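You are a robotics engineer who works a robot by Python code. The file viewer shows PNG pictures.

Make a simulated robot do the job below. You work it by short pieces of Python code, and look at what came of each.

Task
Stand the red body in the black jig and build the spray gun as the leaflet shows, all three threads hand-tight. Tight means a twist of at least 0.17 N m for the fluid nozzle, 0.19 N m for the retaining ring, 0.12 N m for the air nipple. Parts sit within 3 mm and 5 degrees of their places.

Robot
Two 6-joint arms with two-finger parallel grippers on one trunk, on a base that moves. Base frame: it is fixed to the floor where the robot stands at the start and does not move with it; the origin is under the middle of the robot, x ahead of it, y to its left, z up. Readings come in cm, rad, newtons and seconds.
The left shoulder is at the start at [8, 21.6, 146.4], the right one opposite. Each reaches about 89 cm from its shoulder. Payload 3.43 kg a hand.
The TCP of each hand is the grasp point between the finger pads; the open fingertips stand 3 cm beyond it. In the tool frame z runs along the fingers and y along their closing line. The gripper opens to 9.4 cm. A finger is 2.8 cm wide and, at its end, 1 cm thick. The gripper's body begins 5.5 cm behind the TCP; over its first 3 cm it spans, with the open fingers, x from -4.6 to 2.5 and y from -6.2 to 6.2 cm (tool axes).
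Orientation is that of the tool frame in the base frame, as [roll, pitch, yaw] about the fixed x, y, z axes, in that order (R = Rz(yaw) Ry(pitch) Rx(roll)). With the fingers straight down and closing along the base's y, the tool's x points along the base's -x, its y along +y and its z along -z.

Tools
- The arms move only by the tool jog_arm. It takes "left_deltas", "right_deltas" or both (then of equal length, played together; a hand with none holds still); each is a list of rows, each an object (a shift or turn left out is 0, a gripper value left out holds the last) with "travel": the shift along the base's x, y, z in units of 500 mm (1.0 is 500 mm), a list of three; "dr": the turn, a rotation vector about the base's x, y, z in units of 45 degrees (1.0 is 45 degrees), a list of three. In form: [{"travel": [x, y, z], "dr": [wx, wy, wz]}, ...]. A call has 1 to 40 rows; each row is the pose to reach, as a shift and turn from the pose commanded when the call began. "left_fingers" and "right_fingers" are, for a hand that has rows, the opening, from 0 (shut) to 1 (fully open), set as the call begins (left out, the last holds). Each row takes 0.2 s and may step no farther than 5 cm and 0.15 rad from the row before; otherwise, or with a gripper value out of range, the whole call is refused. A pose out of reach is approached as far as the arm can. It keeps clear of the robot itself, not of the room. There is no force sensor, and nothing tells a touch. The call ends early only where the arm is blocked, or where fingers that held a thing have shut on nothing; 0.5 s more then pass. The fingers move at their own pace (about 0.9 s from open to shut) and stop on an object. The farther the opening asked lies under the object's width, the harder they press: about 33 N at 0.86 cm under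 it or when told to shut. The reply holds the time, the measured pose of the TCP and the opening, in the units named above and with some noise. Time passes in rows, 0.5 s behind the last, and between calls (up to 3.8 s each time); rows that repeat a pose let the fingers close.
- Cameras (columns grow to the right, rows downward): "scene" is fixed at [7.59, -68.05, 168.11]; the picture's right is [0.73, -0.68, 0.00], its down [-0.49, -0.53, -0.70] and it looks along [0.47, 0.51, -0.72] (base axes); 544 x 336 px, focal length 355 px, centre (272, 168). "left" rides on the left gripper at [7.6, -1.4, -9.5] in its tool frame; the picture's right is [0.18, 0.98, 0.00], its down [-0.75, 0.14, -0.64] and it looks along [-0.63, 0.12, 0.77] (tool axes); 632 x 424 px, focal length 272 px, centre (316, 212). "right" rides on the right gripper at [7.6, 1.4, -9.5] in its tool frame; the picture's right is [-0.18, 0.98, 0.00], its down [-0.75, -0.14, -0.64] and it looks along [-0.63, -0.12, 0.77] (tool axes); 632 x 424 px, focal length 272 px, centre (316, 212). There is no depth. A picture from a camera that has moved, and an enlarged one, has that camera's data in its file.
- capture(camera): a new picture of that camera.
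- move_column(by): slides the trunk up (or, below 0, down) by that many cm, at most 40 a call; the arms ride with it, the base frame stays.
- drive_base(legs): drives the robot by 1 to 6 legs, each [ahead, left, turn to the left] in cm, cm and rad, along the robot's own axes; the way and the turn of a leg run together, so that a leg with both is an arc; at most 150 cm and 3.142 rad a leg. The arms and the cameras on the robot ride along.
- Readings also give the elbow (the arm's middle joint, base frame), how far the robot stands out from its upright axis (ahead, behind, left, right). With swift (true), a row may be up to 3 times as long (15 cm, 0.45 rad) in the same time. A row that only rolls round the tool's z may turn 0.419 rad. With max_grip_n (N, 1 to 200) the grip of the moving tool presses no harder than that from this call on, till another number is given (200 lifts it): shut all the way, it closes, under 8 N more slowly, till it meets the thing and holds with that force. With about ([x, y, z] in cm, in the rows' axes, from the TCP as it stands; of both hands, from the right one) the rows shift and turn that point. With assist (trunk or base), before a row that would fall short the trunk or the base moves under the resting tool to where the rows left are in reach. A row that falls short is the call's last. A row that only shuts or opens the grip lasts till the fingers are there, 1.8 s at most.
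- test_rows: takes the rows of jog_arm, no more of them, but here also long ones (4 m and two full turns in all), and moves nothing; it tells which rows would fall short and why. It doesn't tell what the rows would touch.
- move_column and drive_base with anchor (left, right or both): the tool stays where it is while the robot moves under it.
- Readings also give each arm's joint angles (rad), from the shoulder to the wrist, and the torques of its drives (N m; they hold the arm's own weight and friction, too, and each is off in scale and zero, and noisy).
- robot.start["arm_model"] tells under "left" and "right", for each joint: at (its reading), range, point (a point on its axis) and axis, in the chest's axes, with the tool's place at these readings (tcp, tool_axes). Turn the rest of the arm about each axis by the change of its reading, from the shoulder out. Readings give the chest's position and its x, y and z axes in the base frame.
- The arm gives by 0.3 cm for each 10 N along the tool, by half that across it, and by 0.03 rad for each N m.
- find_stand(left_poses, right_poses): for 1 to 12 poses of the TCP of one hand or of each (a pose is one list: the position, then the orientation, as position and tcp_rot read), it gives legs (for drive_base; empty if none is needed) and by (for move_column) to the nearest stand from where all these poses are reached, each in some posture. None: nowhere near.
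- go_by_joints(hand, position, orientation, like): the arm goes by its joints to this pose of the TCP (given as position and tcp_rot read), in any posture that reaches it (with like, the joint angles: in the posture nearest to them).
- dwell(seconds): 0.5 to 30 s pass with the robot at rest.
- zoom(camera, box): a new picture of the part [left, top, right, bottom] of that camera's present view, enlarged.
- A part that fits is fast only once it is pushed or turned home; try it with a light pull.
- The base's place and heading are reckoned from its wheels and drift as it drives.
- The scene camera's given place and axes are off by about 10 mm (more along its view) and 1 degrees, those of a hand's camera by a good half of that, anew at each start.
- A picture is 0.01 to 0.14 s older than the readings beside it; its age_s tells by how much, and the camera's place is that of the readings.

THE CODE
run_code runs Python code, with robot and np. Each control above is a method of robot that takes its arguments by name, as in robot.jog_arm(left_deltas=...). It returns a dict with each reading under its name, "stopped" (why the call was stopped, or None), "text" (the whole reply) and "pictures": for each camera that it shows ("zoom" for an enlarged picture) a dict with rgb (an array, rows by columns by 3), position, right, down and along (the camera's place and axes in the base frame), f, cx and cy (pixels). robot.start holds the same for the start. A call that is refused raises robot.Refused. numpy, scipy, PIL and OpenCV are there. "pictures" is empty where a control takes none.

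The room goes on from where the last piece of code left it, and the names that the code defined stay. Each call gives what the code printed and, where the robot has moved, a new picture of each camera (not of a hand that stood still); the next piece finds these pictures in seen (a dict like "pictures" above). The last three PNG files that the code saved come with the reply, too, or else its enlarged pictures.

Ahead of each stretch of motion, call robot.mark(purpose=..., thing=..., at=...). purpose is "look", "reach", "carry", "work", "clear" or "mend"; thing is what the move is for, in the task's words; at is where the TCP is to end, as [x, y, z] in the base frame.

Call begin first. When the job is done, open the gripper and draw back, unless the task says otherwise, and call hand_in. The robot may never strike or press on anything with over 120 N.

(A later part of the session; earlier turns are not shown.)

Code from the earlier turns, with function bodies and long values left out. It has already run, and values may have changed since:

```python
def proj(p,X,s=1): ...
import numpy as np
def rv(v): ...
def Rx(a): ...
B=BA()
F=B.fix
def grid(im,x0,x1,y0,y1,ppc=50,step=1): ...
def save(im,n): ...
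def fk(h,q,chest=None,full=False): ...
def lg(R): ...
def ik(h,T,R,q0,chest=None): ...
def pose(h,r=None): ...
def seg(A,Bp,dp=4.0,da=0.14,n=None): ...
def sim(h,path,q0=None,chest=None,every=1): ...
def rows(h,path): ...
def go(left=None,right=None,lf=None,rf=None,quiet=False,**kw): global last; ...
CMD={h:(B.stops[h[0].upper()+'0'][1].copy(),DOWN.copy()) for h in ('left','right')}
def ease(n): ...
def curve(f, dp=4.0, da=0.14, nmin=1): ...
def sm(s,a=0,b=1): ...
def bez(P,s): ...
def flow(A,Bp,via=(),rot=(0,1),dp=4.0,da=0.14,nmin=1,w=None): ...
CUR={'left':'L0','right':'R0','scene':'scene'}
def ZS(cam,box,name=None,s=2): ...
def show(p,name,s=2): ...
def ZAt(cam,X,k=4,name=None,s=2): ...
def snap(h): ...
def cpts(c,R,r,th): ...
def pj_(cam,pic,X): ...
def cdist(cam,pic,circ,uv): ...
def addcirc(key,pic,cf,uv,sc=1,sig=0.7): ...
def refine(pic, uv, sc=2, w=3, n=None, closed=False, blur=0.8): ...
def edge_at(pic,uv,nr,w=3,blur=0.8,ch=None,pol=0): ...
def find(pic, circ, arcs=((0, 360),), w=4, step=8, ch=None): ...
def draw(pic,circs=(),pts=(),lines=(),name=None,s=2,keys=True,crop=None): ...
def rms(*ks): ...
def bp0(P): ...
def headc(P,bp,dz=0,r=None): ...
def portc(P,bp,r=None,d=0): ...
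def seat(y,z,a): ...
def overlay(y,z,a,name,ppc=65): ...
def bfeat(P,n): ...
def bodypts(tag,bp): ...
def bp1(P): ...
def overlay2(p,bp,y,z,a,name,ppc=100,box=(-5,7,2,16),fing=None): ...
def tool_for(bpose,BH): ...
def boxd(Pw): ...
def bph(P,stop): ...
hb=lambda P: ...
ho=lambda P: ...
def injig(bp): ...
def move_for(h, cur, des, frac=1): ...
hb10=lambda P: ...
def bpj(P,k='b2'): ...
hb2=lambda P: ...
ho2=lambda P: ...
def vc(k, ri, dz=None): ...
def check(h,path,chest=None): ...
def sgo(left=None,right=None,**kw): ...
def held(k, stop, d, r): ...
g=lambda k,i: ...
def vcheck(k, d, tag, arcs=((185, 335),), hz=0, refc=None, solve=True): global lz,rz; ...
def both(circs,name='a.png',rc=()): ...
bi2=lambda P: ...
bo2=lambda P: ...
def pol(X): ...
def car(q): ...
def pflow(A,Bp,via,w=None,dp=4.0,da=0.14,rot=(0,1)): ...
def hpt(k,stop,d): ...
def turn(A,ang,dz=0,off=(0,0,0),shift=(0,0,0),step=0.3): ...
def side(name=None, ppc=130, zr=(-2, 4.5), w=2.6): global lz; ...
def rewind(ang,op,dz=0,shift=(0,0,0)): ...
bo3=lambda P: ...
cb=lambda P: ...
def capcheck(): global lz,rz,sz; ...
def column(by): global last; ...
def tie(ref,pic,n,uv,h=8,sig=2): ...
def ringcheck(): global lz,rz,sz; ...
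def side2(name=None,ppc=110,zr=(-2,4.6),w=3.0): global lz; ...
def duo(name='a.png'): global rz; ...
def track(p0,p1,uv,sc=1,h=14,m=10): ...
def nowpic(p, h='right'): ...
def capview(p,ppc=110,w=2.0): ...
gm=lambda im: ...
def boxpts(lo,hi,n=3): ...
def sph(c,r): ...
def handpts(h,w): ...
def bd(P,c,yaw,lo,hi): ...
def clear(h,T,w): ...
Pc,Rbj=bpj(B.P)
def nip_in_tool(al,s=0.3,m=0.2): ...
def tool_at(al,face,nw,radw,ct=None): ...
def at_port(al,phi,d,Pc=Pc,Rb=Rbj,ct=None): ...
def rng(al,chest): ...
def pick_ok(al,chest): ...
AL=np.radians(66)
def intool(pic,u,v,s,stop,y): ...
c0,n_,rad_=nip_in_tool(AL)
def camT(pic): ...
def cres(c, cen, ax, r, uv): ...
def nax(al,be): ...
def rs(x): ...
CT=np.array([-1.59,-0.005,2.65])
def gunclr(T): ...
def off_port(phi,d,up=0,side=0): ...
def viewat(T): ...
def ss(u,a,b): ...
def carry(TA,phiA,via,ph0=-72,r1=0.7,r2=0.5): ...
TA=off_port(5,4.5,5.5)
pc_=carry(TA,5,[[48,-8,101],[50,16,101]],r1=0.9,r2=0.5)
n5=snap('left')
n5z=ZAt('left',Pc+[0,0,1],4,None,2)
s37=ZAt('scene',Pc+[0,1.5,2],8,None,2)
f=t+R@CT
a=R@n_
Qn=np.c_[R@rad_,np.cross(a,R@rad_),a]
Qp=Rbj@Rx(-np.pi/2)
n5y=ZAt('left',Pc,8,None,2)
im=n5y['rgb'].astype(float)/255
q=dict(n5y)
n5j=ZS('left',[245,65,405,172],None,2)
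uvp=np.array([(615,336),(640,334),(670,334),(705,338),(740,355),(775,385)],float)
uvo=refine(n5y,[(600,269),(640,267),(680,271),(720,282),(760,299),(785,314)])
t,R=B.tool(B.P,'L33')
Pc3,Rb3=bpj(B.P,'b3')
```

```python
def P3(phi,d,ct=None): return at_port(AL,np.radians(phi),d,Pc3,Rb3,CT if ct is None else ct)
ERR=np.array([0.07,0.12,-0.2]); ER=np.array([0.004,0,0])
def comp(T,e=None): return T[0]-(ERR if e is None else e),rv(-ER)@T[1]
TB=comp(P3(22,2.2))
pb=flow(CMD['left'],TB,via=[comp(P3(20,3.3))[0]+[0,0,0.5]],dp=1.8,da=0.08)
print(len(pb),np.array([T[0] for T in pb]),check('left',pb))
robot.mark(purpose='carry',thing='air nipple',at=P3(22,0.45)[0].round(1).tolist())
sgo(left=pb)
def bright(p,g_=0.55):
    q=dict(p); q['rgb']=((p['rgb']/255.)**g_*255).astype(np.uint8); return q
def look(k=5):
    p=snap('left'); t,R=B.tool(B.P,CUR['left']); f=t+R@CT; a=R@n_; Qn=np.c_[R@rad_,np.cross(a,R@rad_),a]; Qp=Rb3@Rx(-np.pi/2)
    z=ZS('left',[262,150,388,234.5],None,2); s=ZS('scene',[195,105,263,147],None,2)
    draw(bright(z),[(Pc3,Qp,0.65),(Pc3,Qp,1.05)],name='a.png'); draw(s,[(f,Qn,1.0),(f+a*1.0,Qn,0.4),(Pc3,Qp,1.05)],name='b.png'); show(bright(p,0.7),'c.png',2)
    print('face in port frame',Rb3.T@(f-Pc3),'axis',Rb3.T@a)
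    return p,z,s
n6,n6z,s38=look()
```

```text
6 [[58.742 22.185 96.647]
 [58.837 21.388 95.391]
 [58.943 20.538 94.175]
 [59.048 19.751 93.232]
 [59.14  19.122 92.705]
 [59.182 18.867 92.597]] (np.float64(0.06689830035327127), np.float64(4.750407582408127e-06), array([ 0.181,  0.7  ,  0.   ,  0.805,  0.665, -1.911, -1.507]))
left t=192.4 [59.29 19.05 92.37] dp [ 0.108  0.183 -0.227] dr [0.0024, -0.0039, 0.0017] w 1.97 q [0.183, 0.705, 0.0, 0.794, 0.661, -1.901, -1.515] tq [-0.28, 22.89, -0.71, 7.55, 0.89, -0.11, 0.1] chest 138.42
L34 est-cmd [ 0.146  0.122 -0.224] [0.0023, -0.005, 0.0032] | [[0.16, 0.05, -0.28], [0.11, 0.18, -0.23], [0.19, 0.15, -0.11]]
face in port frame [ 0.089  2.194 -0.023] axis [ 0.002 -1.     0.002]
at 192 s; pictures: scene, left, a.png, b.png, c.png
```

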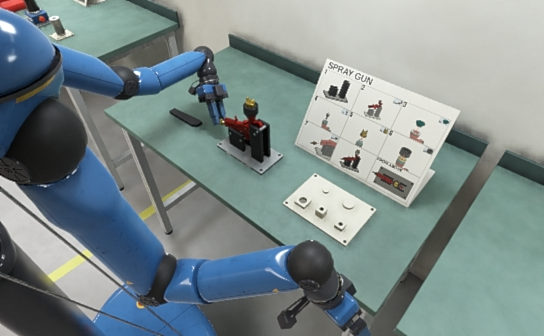

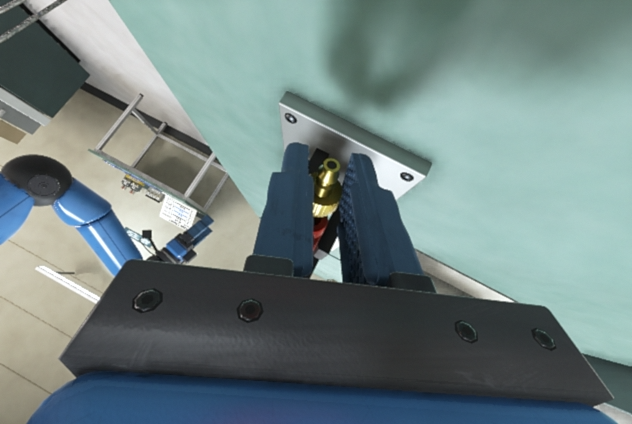

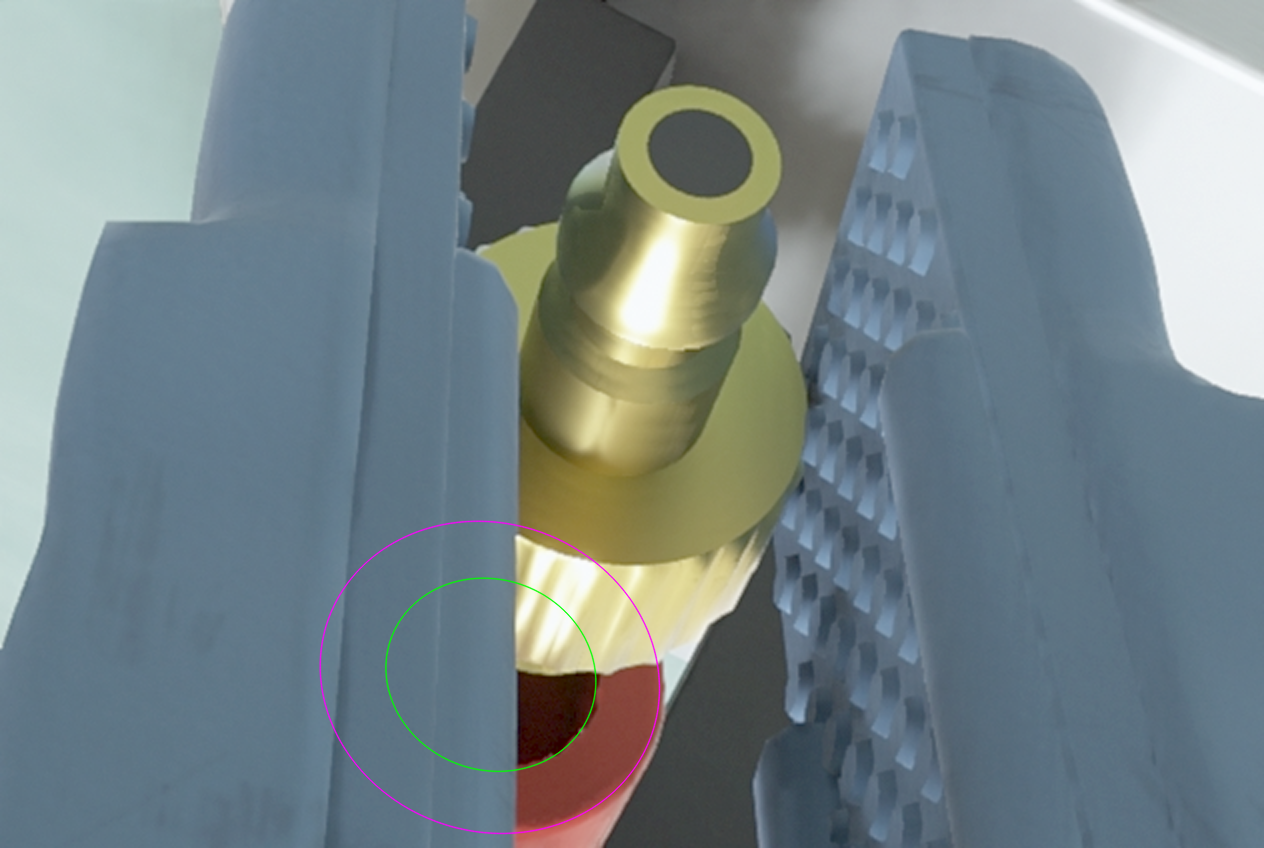

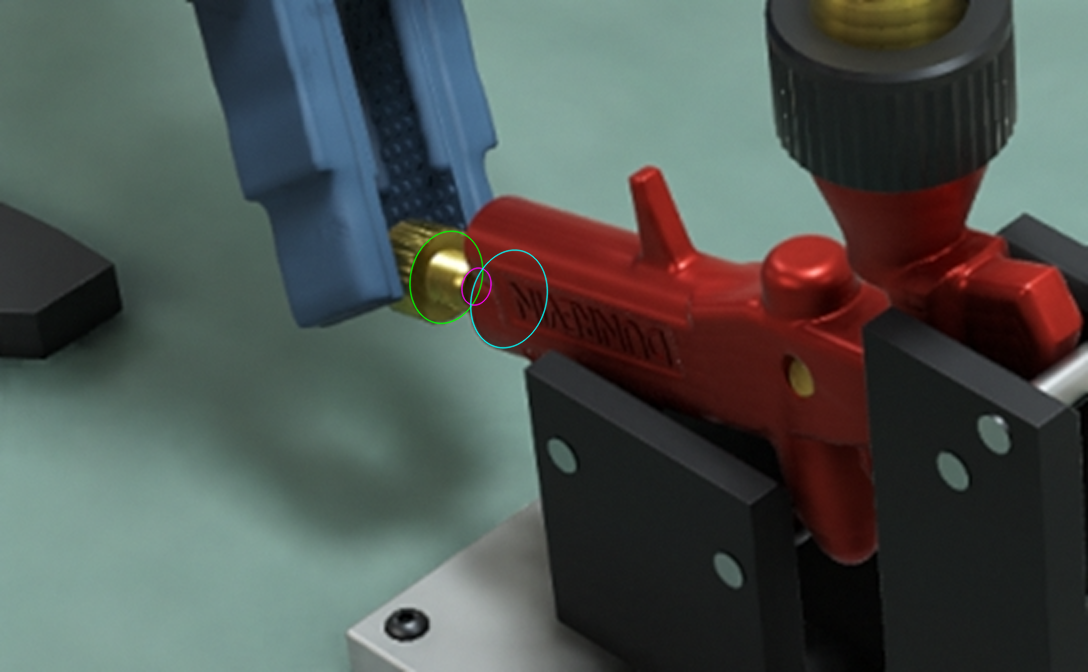

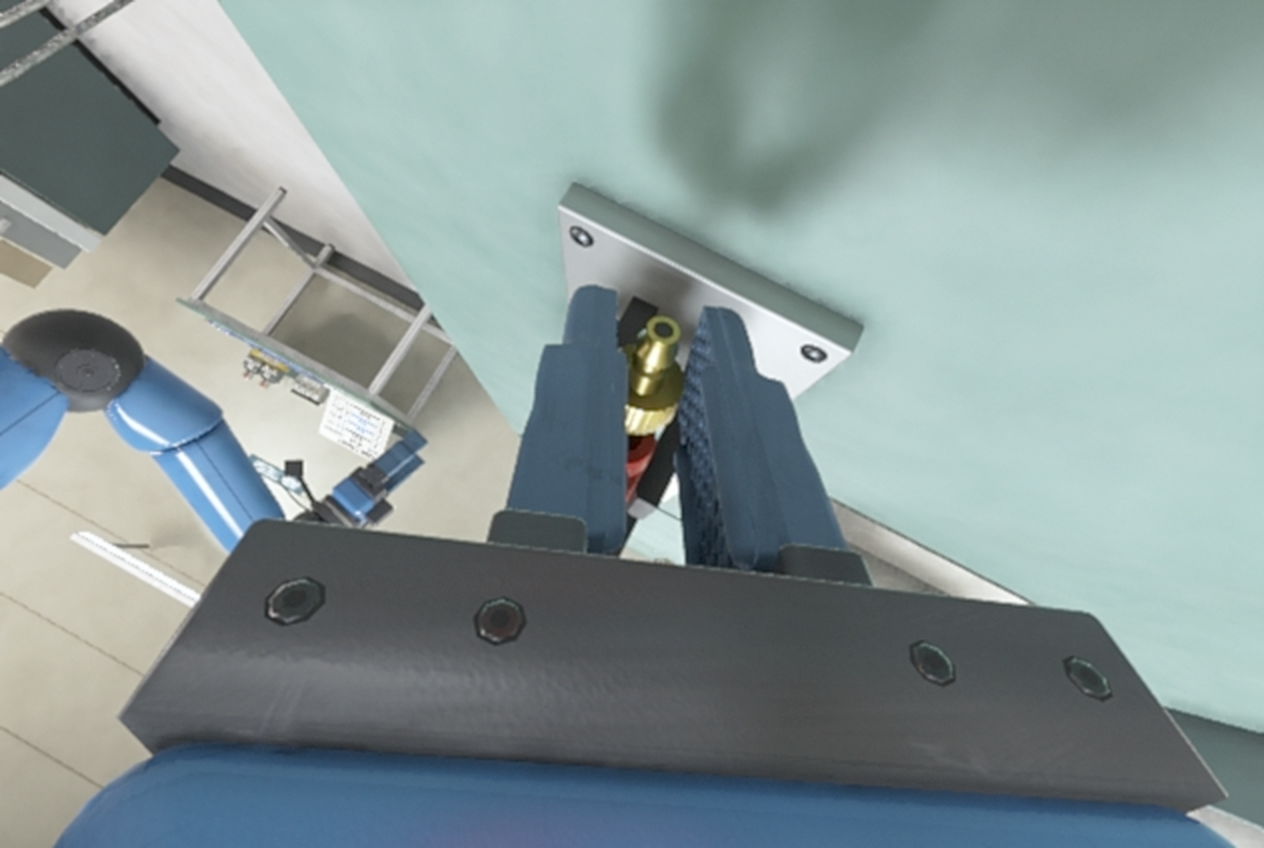

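```python
uvp=refine(n6z,[(598,682),(596,700),(590,720),(578,738),(560,752),(540,762),(524,766)])
addcirc('port34',n6z,lambda P:portc(P,bpj(P,'b3')),uvp,1,1.0)
n6j=ZS('left',[270,85,440,199],None,2)
draw(bright(n6j),pts=[B.X(k) for k in('scrNL','scrFL','sNoLB','sNiLB','sFiLB','sFoLB')],name='c.png')
B.add(n6z,2,'sNiLB',676,42,2)
B.solve(iters=4); rms('port33','lobe33','port34')
Pc3,Rb3=bpj(B.P,'b3'); t,R=B.tool(B.P,'L34'); print(Pc3,B.P['b3'],t-CMD['left'][0],Rb3.T@(t+R@CT-Pc3))
```

```text
cost 505.1 nobs 532 it 3
port33 6 rms px 1.06 | lobe33 6 rms px 0.82 | port34 7 rms px 0.62 | 
[59.155 13.947 91.963] [ 0.085 10.34   5.716  0.012 -0.001  0.004] [ 0.14   0.114 -0.2  ] [0.086 2.186 0.01 ]
at 192 s; pictures: c.png
```

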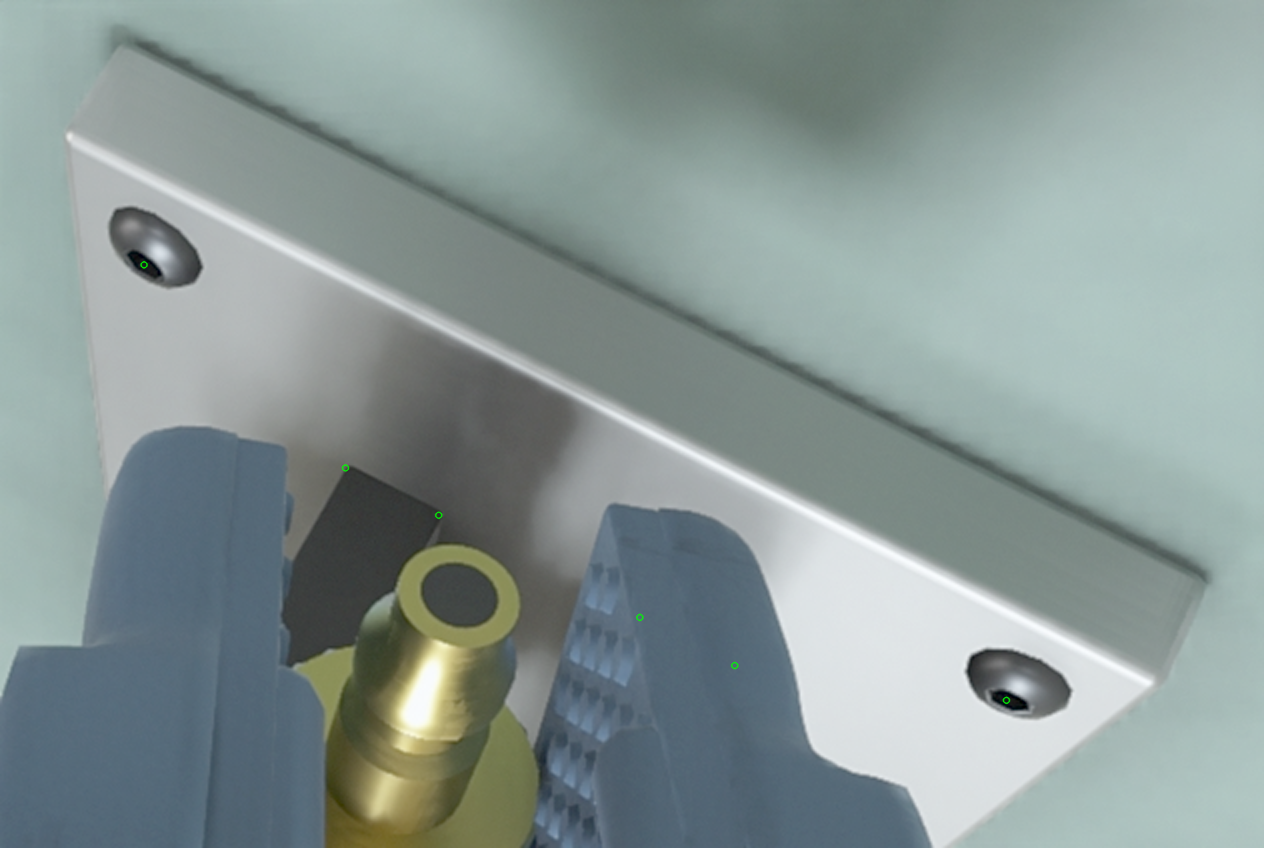

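```python
ERR=np.array([0.13,0.12,-0.2])
T1=comp(P3(22,1.5)); T2=comp(P3(22,0.68))
sgo(left=seg(CMD['left'],T1,n=2)+seg(T1,T2,n=4))
n7,n7z,s39=look()
import cv2
def shift(p0,p1,u,v,h=12,m=14):
    u=int(u/2);v=int(v/2); a=cv2.GaussianBlur(p0['rgb'].astype(np.float32),(0,0),0.8); b=cv2.GaussianBlur(p1['rgb'].astype(np.float32),(0,0),0.8)
    b=cv2.copyMakeBorder(b,m,m,m,m,cv2.BORDER_REPLICATE)
    r=cv2.matchTemplate(b[v-h:v+h+1+2*m,u-h:u+h+1+2*m],a[v-h:v+h+1,u-h:u+h+1],cv2.TM_CCOEFF_NORMED); j,i=np.unravel_index(r.argmax(),r.shape)
    if not(0<i<2*m and 0<j<2*m): return np.array([np.nan,np.nan])
    sp=lambda x,y,z:0.5*(x-z)/(x-2*y+z)
    return np.array([i-m+sp(*r[j,i-1:i+2]),j-m+sp(*r[j-1:j+2,i])])
mmS=10*np.linalg.norm(Pc3-np.array(F(s38)['position']))/s38['f']
def bodymove(s):
    ref=shift(s38,s,993,434)
    print('body mm (right,down): horn',np.round((shift(s38,s,648,185)-ref)*mmS,2),'ring',np.round((shift(s38,s,980,172)-ref)*mmS,2),'pin',np.round((shift(s38,s,800,375)-ref)*mmS,2),'low',np.round((shift(s38,s,845,548,10)-ref)*mmS,2))
bodymove(s39); print('tip px',shift(n6z,n7z,700,153,40),mmS)
```

```text
left t=193.9 [59.38 17.56 92.73] dp [ 0.094  0.163 -0.233] dr [0.0026, -0.004, 0.0033] w 1.97 q [0.159, 0.688, 0.0, 0.834, 0.675, -1.902, -1.478] tq [-0.4, 22.91, -0.7, 6.81, 0.92, -0.16, 0.03] chest 138.42
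L35 est-cmd [ 0.04   0.157 -0.182] [0.0025, -0.0053, 0.0037] | [[-0.03, 0.14, -0.13], [0.09, 0.16, -0.23], [0.08, 0.18, -0.19]]
face in port frame [-0.07   0.716  0.03 ] axis [ 0.002 -1.     0.002]
body mm (right,down): horn [-0.31  0.09] ring [-0.35  0.46] pin [-0.05  0.08] low [ 0.15 -0.14]
tip px [-0.212  0.043] 0.4310634737247319
at 194 s; pictures: scene, left, a.png, b.png, c.png
```

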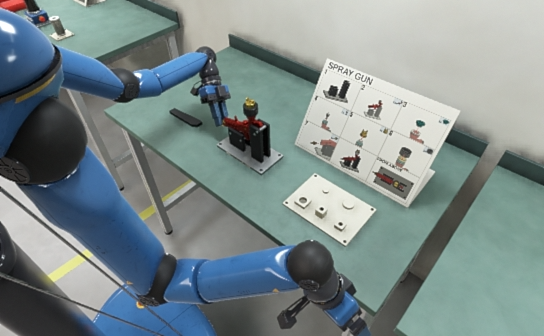

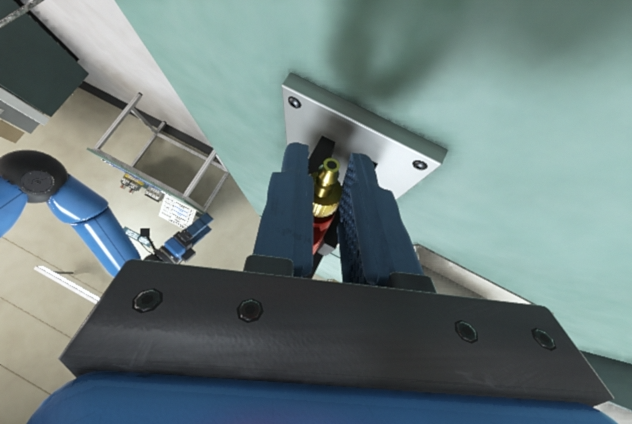

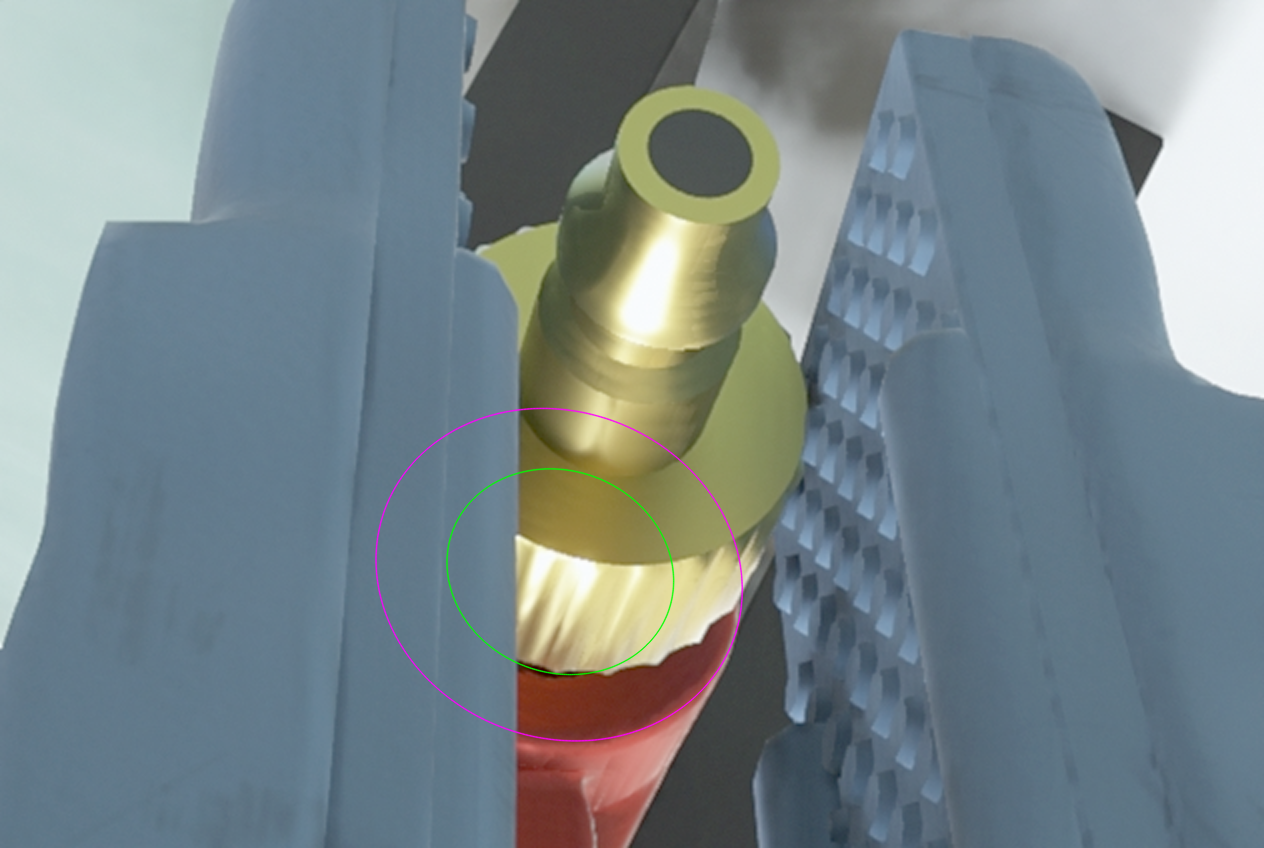

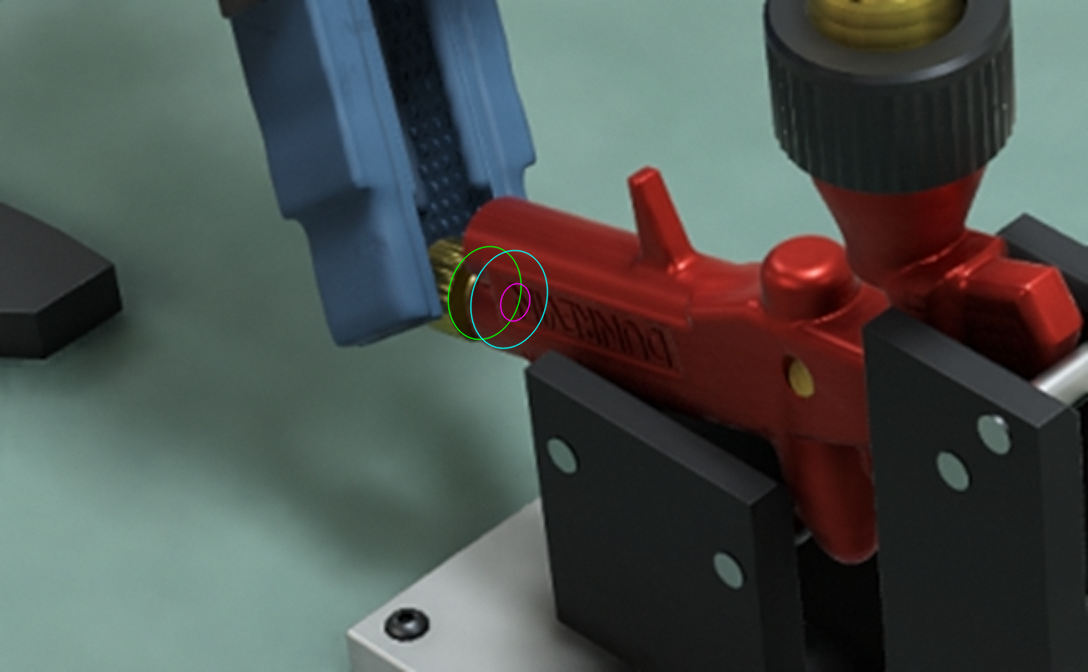

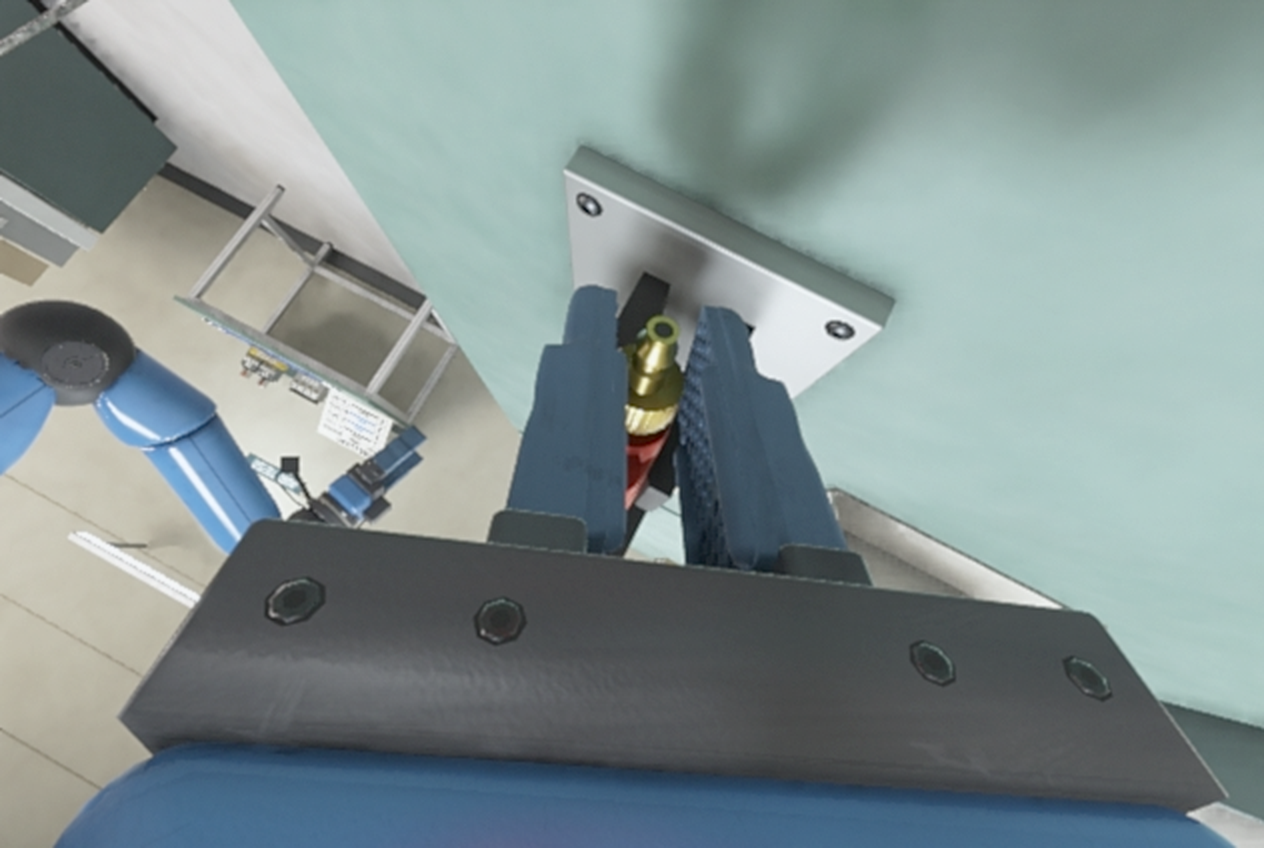

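```python
robot.mark(purpose='work',thing='air nipple',at=P3(22,0.4)[0].round(1).tolist())
ERR=np.array([0.105,0.14,-0.19])
T3=comp(P3(22,0.33))
sgo(left=seg(CMD['left'],T3,n=3))
n8,n8z,s40=look()
bodymove(s40); print('tip px',shift(n6z,n8z,700,153,40),'body feature px',shift(n7z,n8z,575,780,16,30))
c_=camT(n7z)
for d in(0.72,0.55,0.45,0.35,0.2,0): print(d,proj(c_,CT+n_*d-rad_*1.25)-proj(c_,CT+n_*0.72-rad_*1.25))
```

```text
left t=194.9 [59.44 17.43 92.76] dp [ 0.09   0.39  -0.279] dr [0.0012, -0.0062, 0.0015] w 1.97 q [0.154, 0.693, 0.0, 0.826, 0.677, -1.901, -1.477] tq [-1.7, 22.34, -0.77, 6.56, 0.97, 0.34, 0.15] chest 138.42
L36 est-cmd [ 0.108  0.3   -0.237] [0.0009, -0.0052, 0.0012] | [[0.14, 0.21, -0.22], [0.09, 0.39, -0.28], [0.08, 0.3, -0.19]]
face in port frame [ 0.029  0.489 -0.   ] axis [-0.    -1.     0.004]
body mm (right,down): horn [-0.17  0.19] ring [ 0.37 -0.43] pin [ 0.27 -0.02] low [ 0.49 -0.26]
tip px [0.954 2.304] body feature px [  0.501 -11.418]
0.72 [[0. 0.]]
0.55 [[ 2.627 -6.123]]
0.45 [[ 4.198 -9.784]]
0.35 [[  5.788 -13.489]]
0.2 [[  8.209 -19.132]]
0 [[ 11.508 -26.821]]
at 195 s; pictures: scene, a.png, b.png, c.png
```

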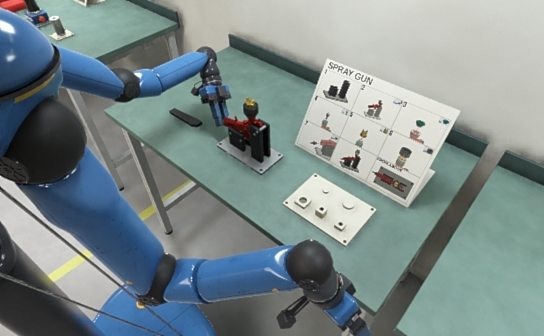

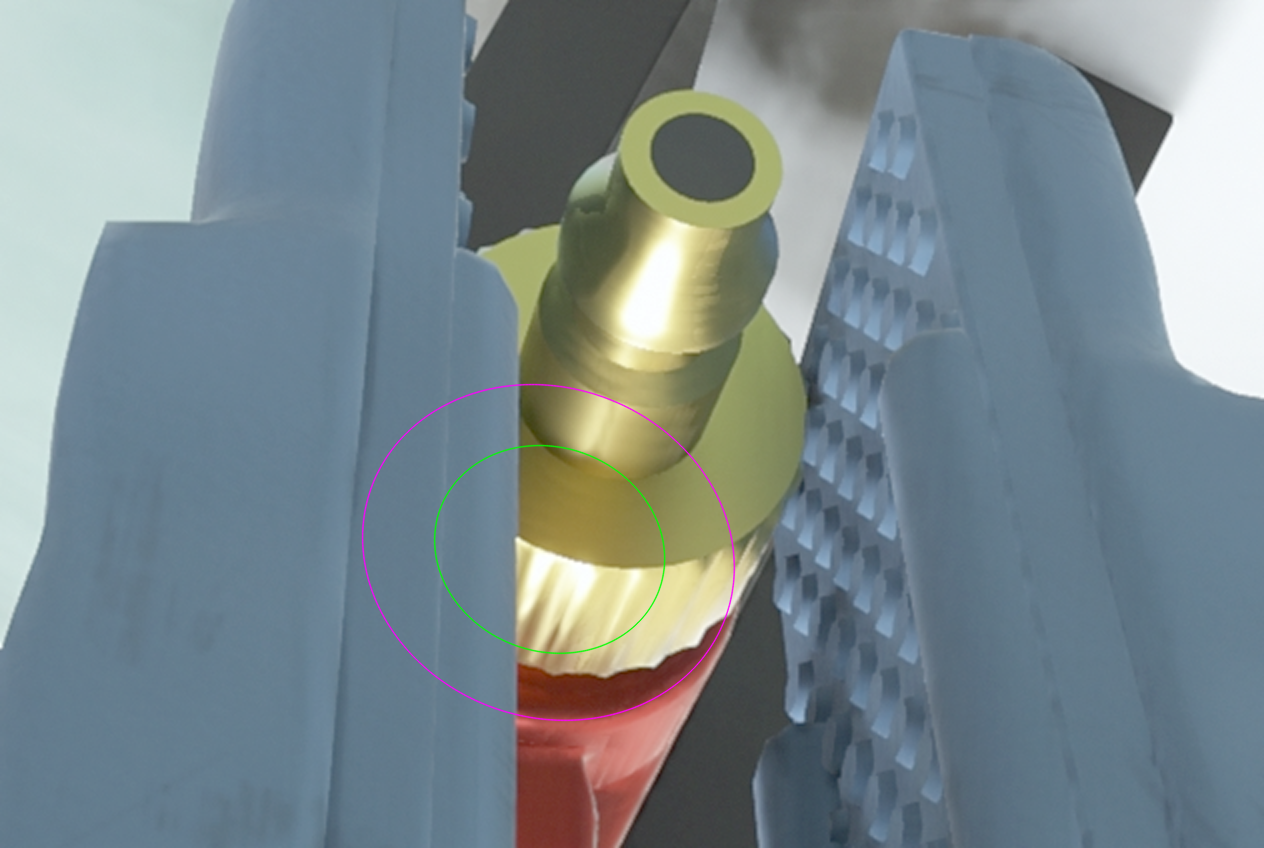

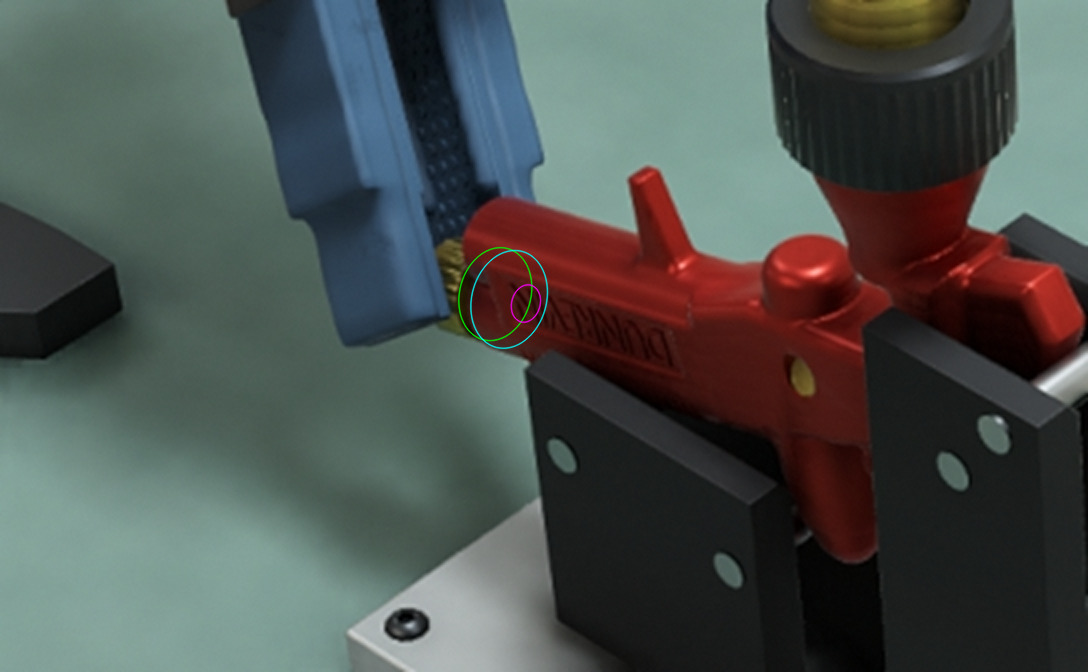

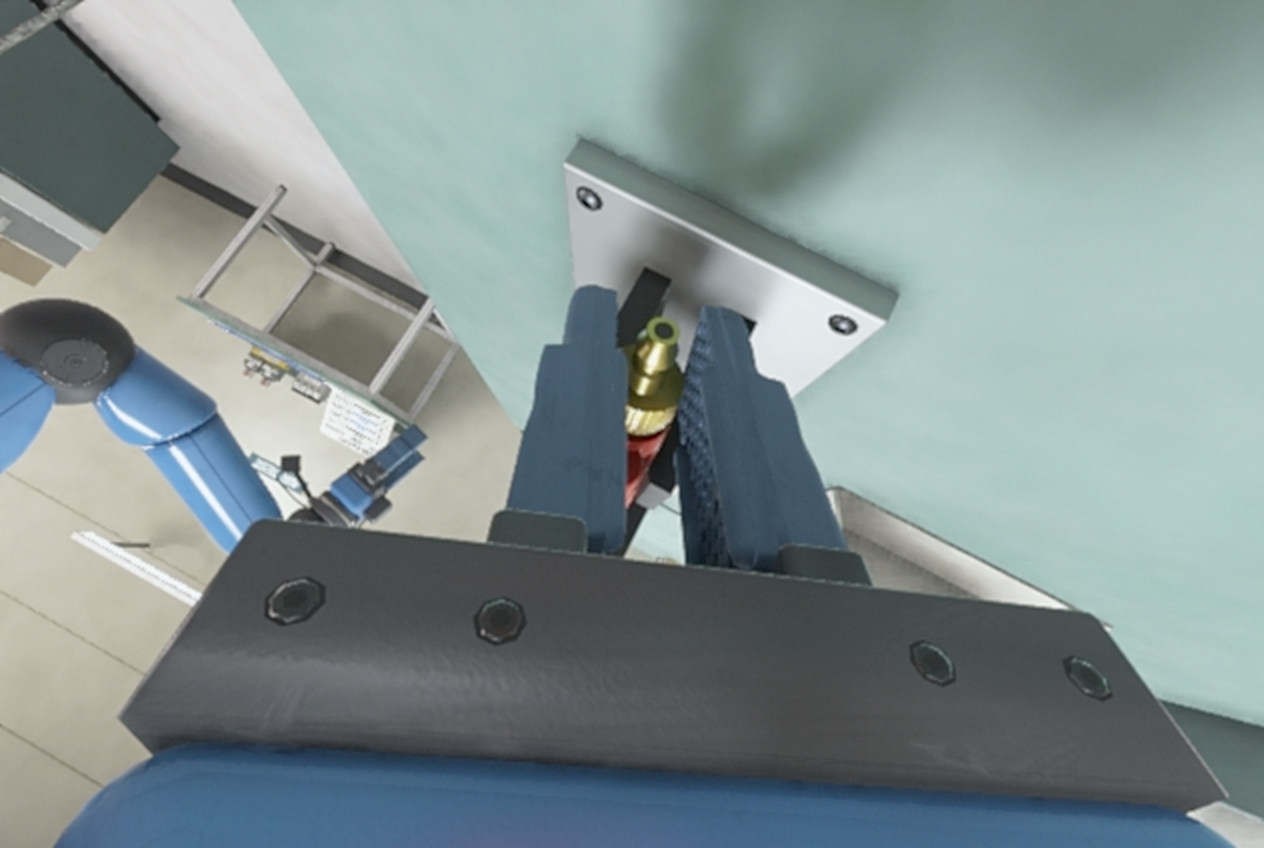

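```python
def swing(p0,p1,d0,d1,e0,e1,n=None,ct=None):
    n=n or int(np.ceil(abs(p1-p0)/7.5))
    return [comp(P3(p0+(p1-p0)*u,d0+(d1-d0)*u,ct),np.array(e0)+(np.array(e1)-e0)*u) for u in np.arange(1,n+1)/n]
print('turn about insertion dir',lg(P3(0,0)[1]@P3(22,0)[1].T)@(-Rb3[:,1]))
sgo(left=swing(22,-5,0.33,0.34,ERR,ERR))
n9,n9z,s41=look()
bodymove(s41); print('tip px',shift(n6z,n9z,700,153,40))
```

```text
turn about insertion dir 0.38397243543875237
left t=196.0 [58.51 17.29 92.92] dp [-0.021  0.304 -0.237] dr [0.0006, -0.0034, 0.0044] w 1.97 q [0.171, 0.36, 0.0, 1.426, 0.681, -1.686, -1.513] tq [-0.92, 17.74, -0.88, 7.81, 0.86, 0.28, 0.0] chest 138.4
L37 est-cmd [-0.03   0.26  -0.198] [-0.0001, -0.0034, 0.0049] | [[-0.05, 0.17, -0.19], [-0.02, 0.3, -0.24], [-0.02, 0.36, -0.13]]
face in port frame [-0.103  0.465  0.037] axis [ 0.004 -1.     0.004]
body mm (right,down): horn [-1.15  0.55] ring [-0.97  0.26] pin [0.24 0.2 ] low [ 1.49 -0.98]
tip px [1.795 1.659]
at 196 s; pictures: scene, left, a.png, b.png, c.png
```

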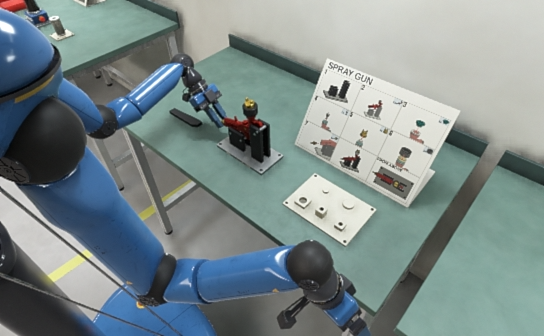

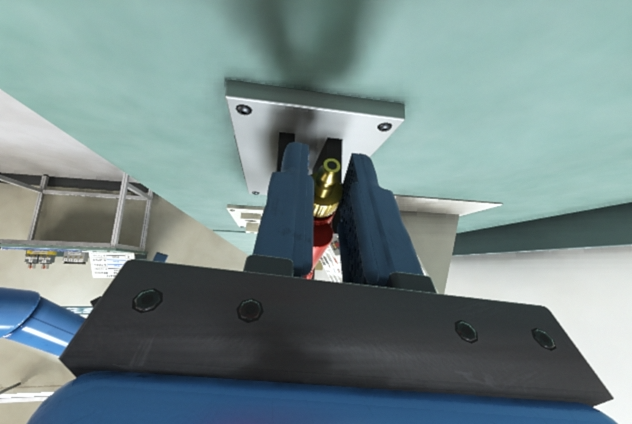

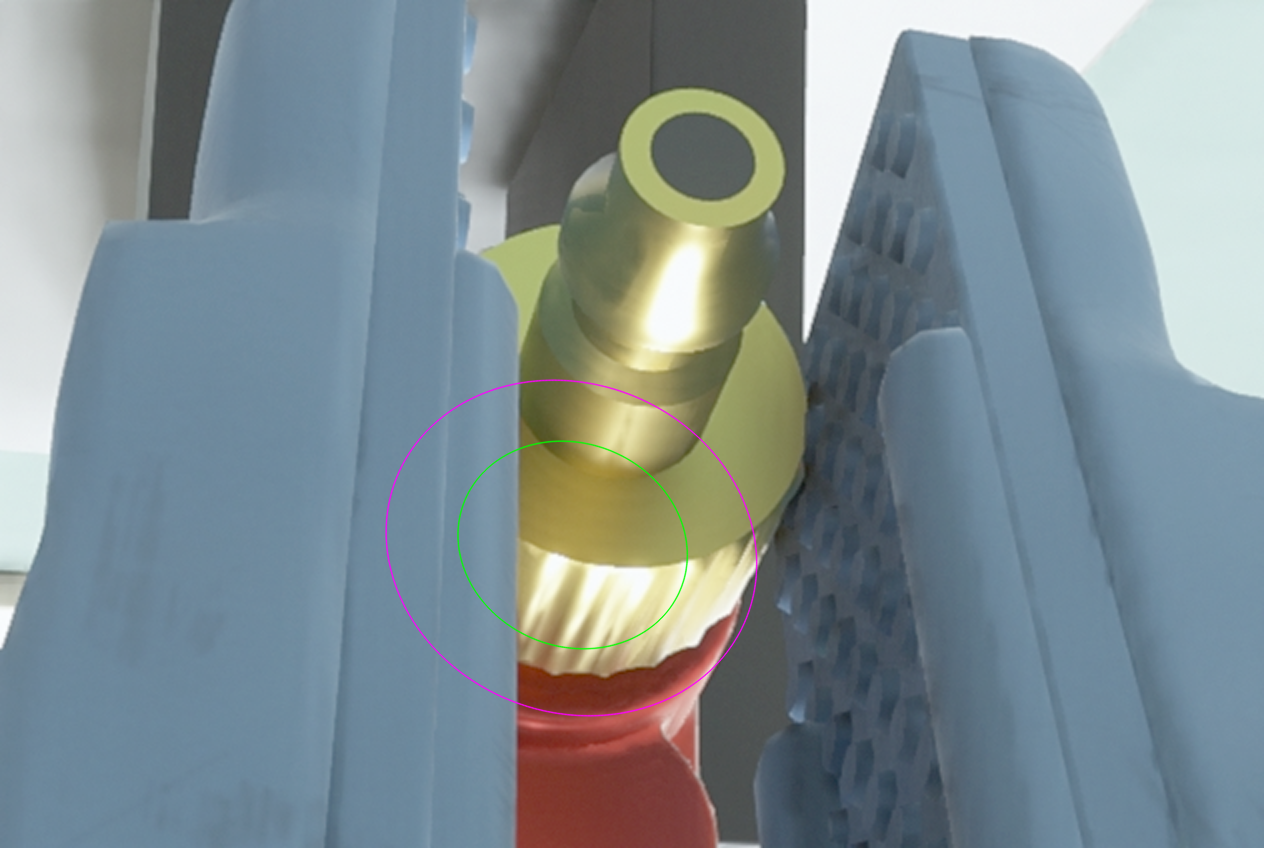

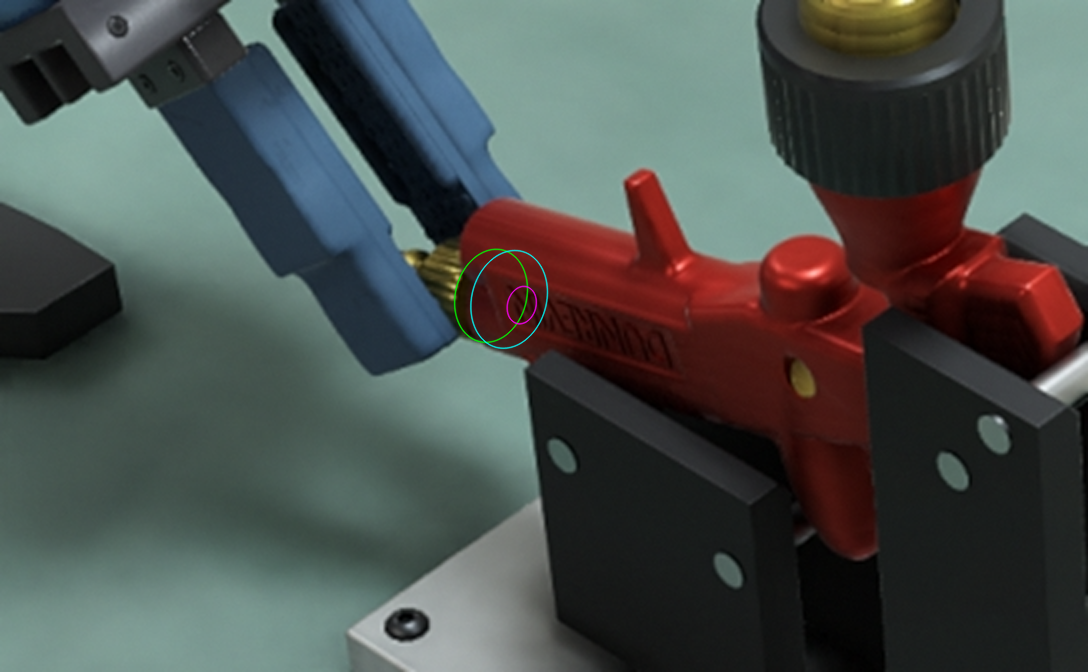

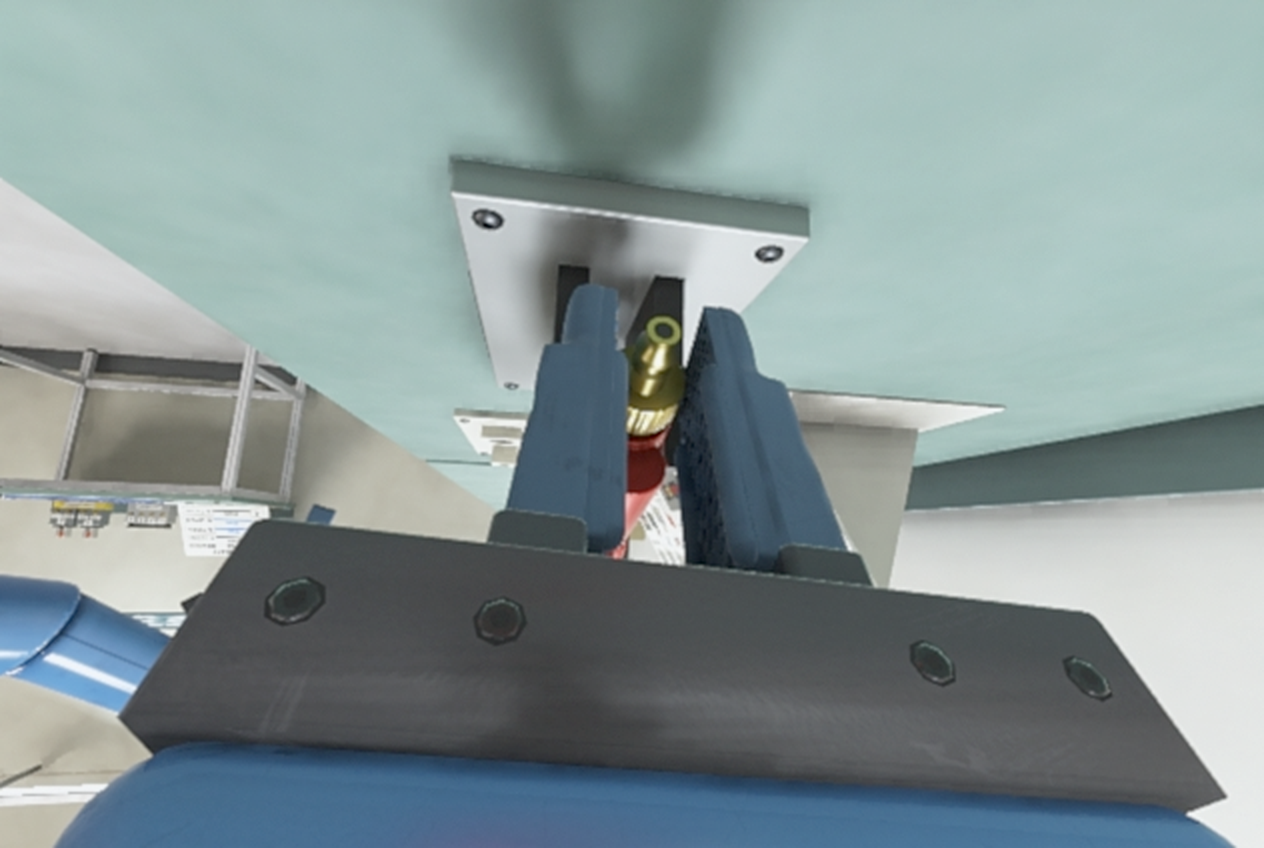

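```python
E1=np.array([0.02,0.14,-0.17])
sgo(left=swing(-5,-42,0.34,0.34,ERR,E1))
n10,n10z,s42=look()
bodymove(s42); print('tip px',shift(n6z,n10z,700,153,40))
```

```text
left t=197.3 [57.53 16.93 92.5 ] dp [-0.072  0.172 -0.204] dr [0.0056, -0.0013, -0.0009] w 1.97 q [0.15, 0.016, 0.0, 1.723, 0.733, -1.058, -1.813] tq [-1.45, 13.59, -0.71, 10.11, 1.44, 0.99, -0.01] chest 138.4
L38 est-cmd [-0.02   0.233 -0.204] [0.0035, -0.0008, -0.0001] | [[0.06, 0.25, -0.21], [-0.07, 0.17, -0.2], [-0.07, 0.31, -0.19]]
face in port frame [-0.029  0.441 -0.007] axis [-0.    -1.     0.001]
body mm (right,down): horn [-0.64  0.56] ring [-0.76  0.56] pin [0.26 0.15] low [ 1.13 -0.76]
tip px [ 1.248 -0.646]
at 197 s; pictures: scene, left, a.png, b.png, c.png
```

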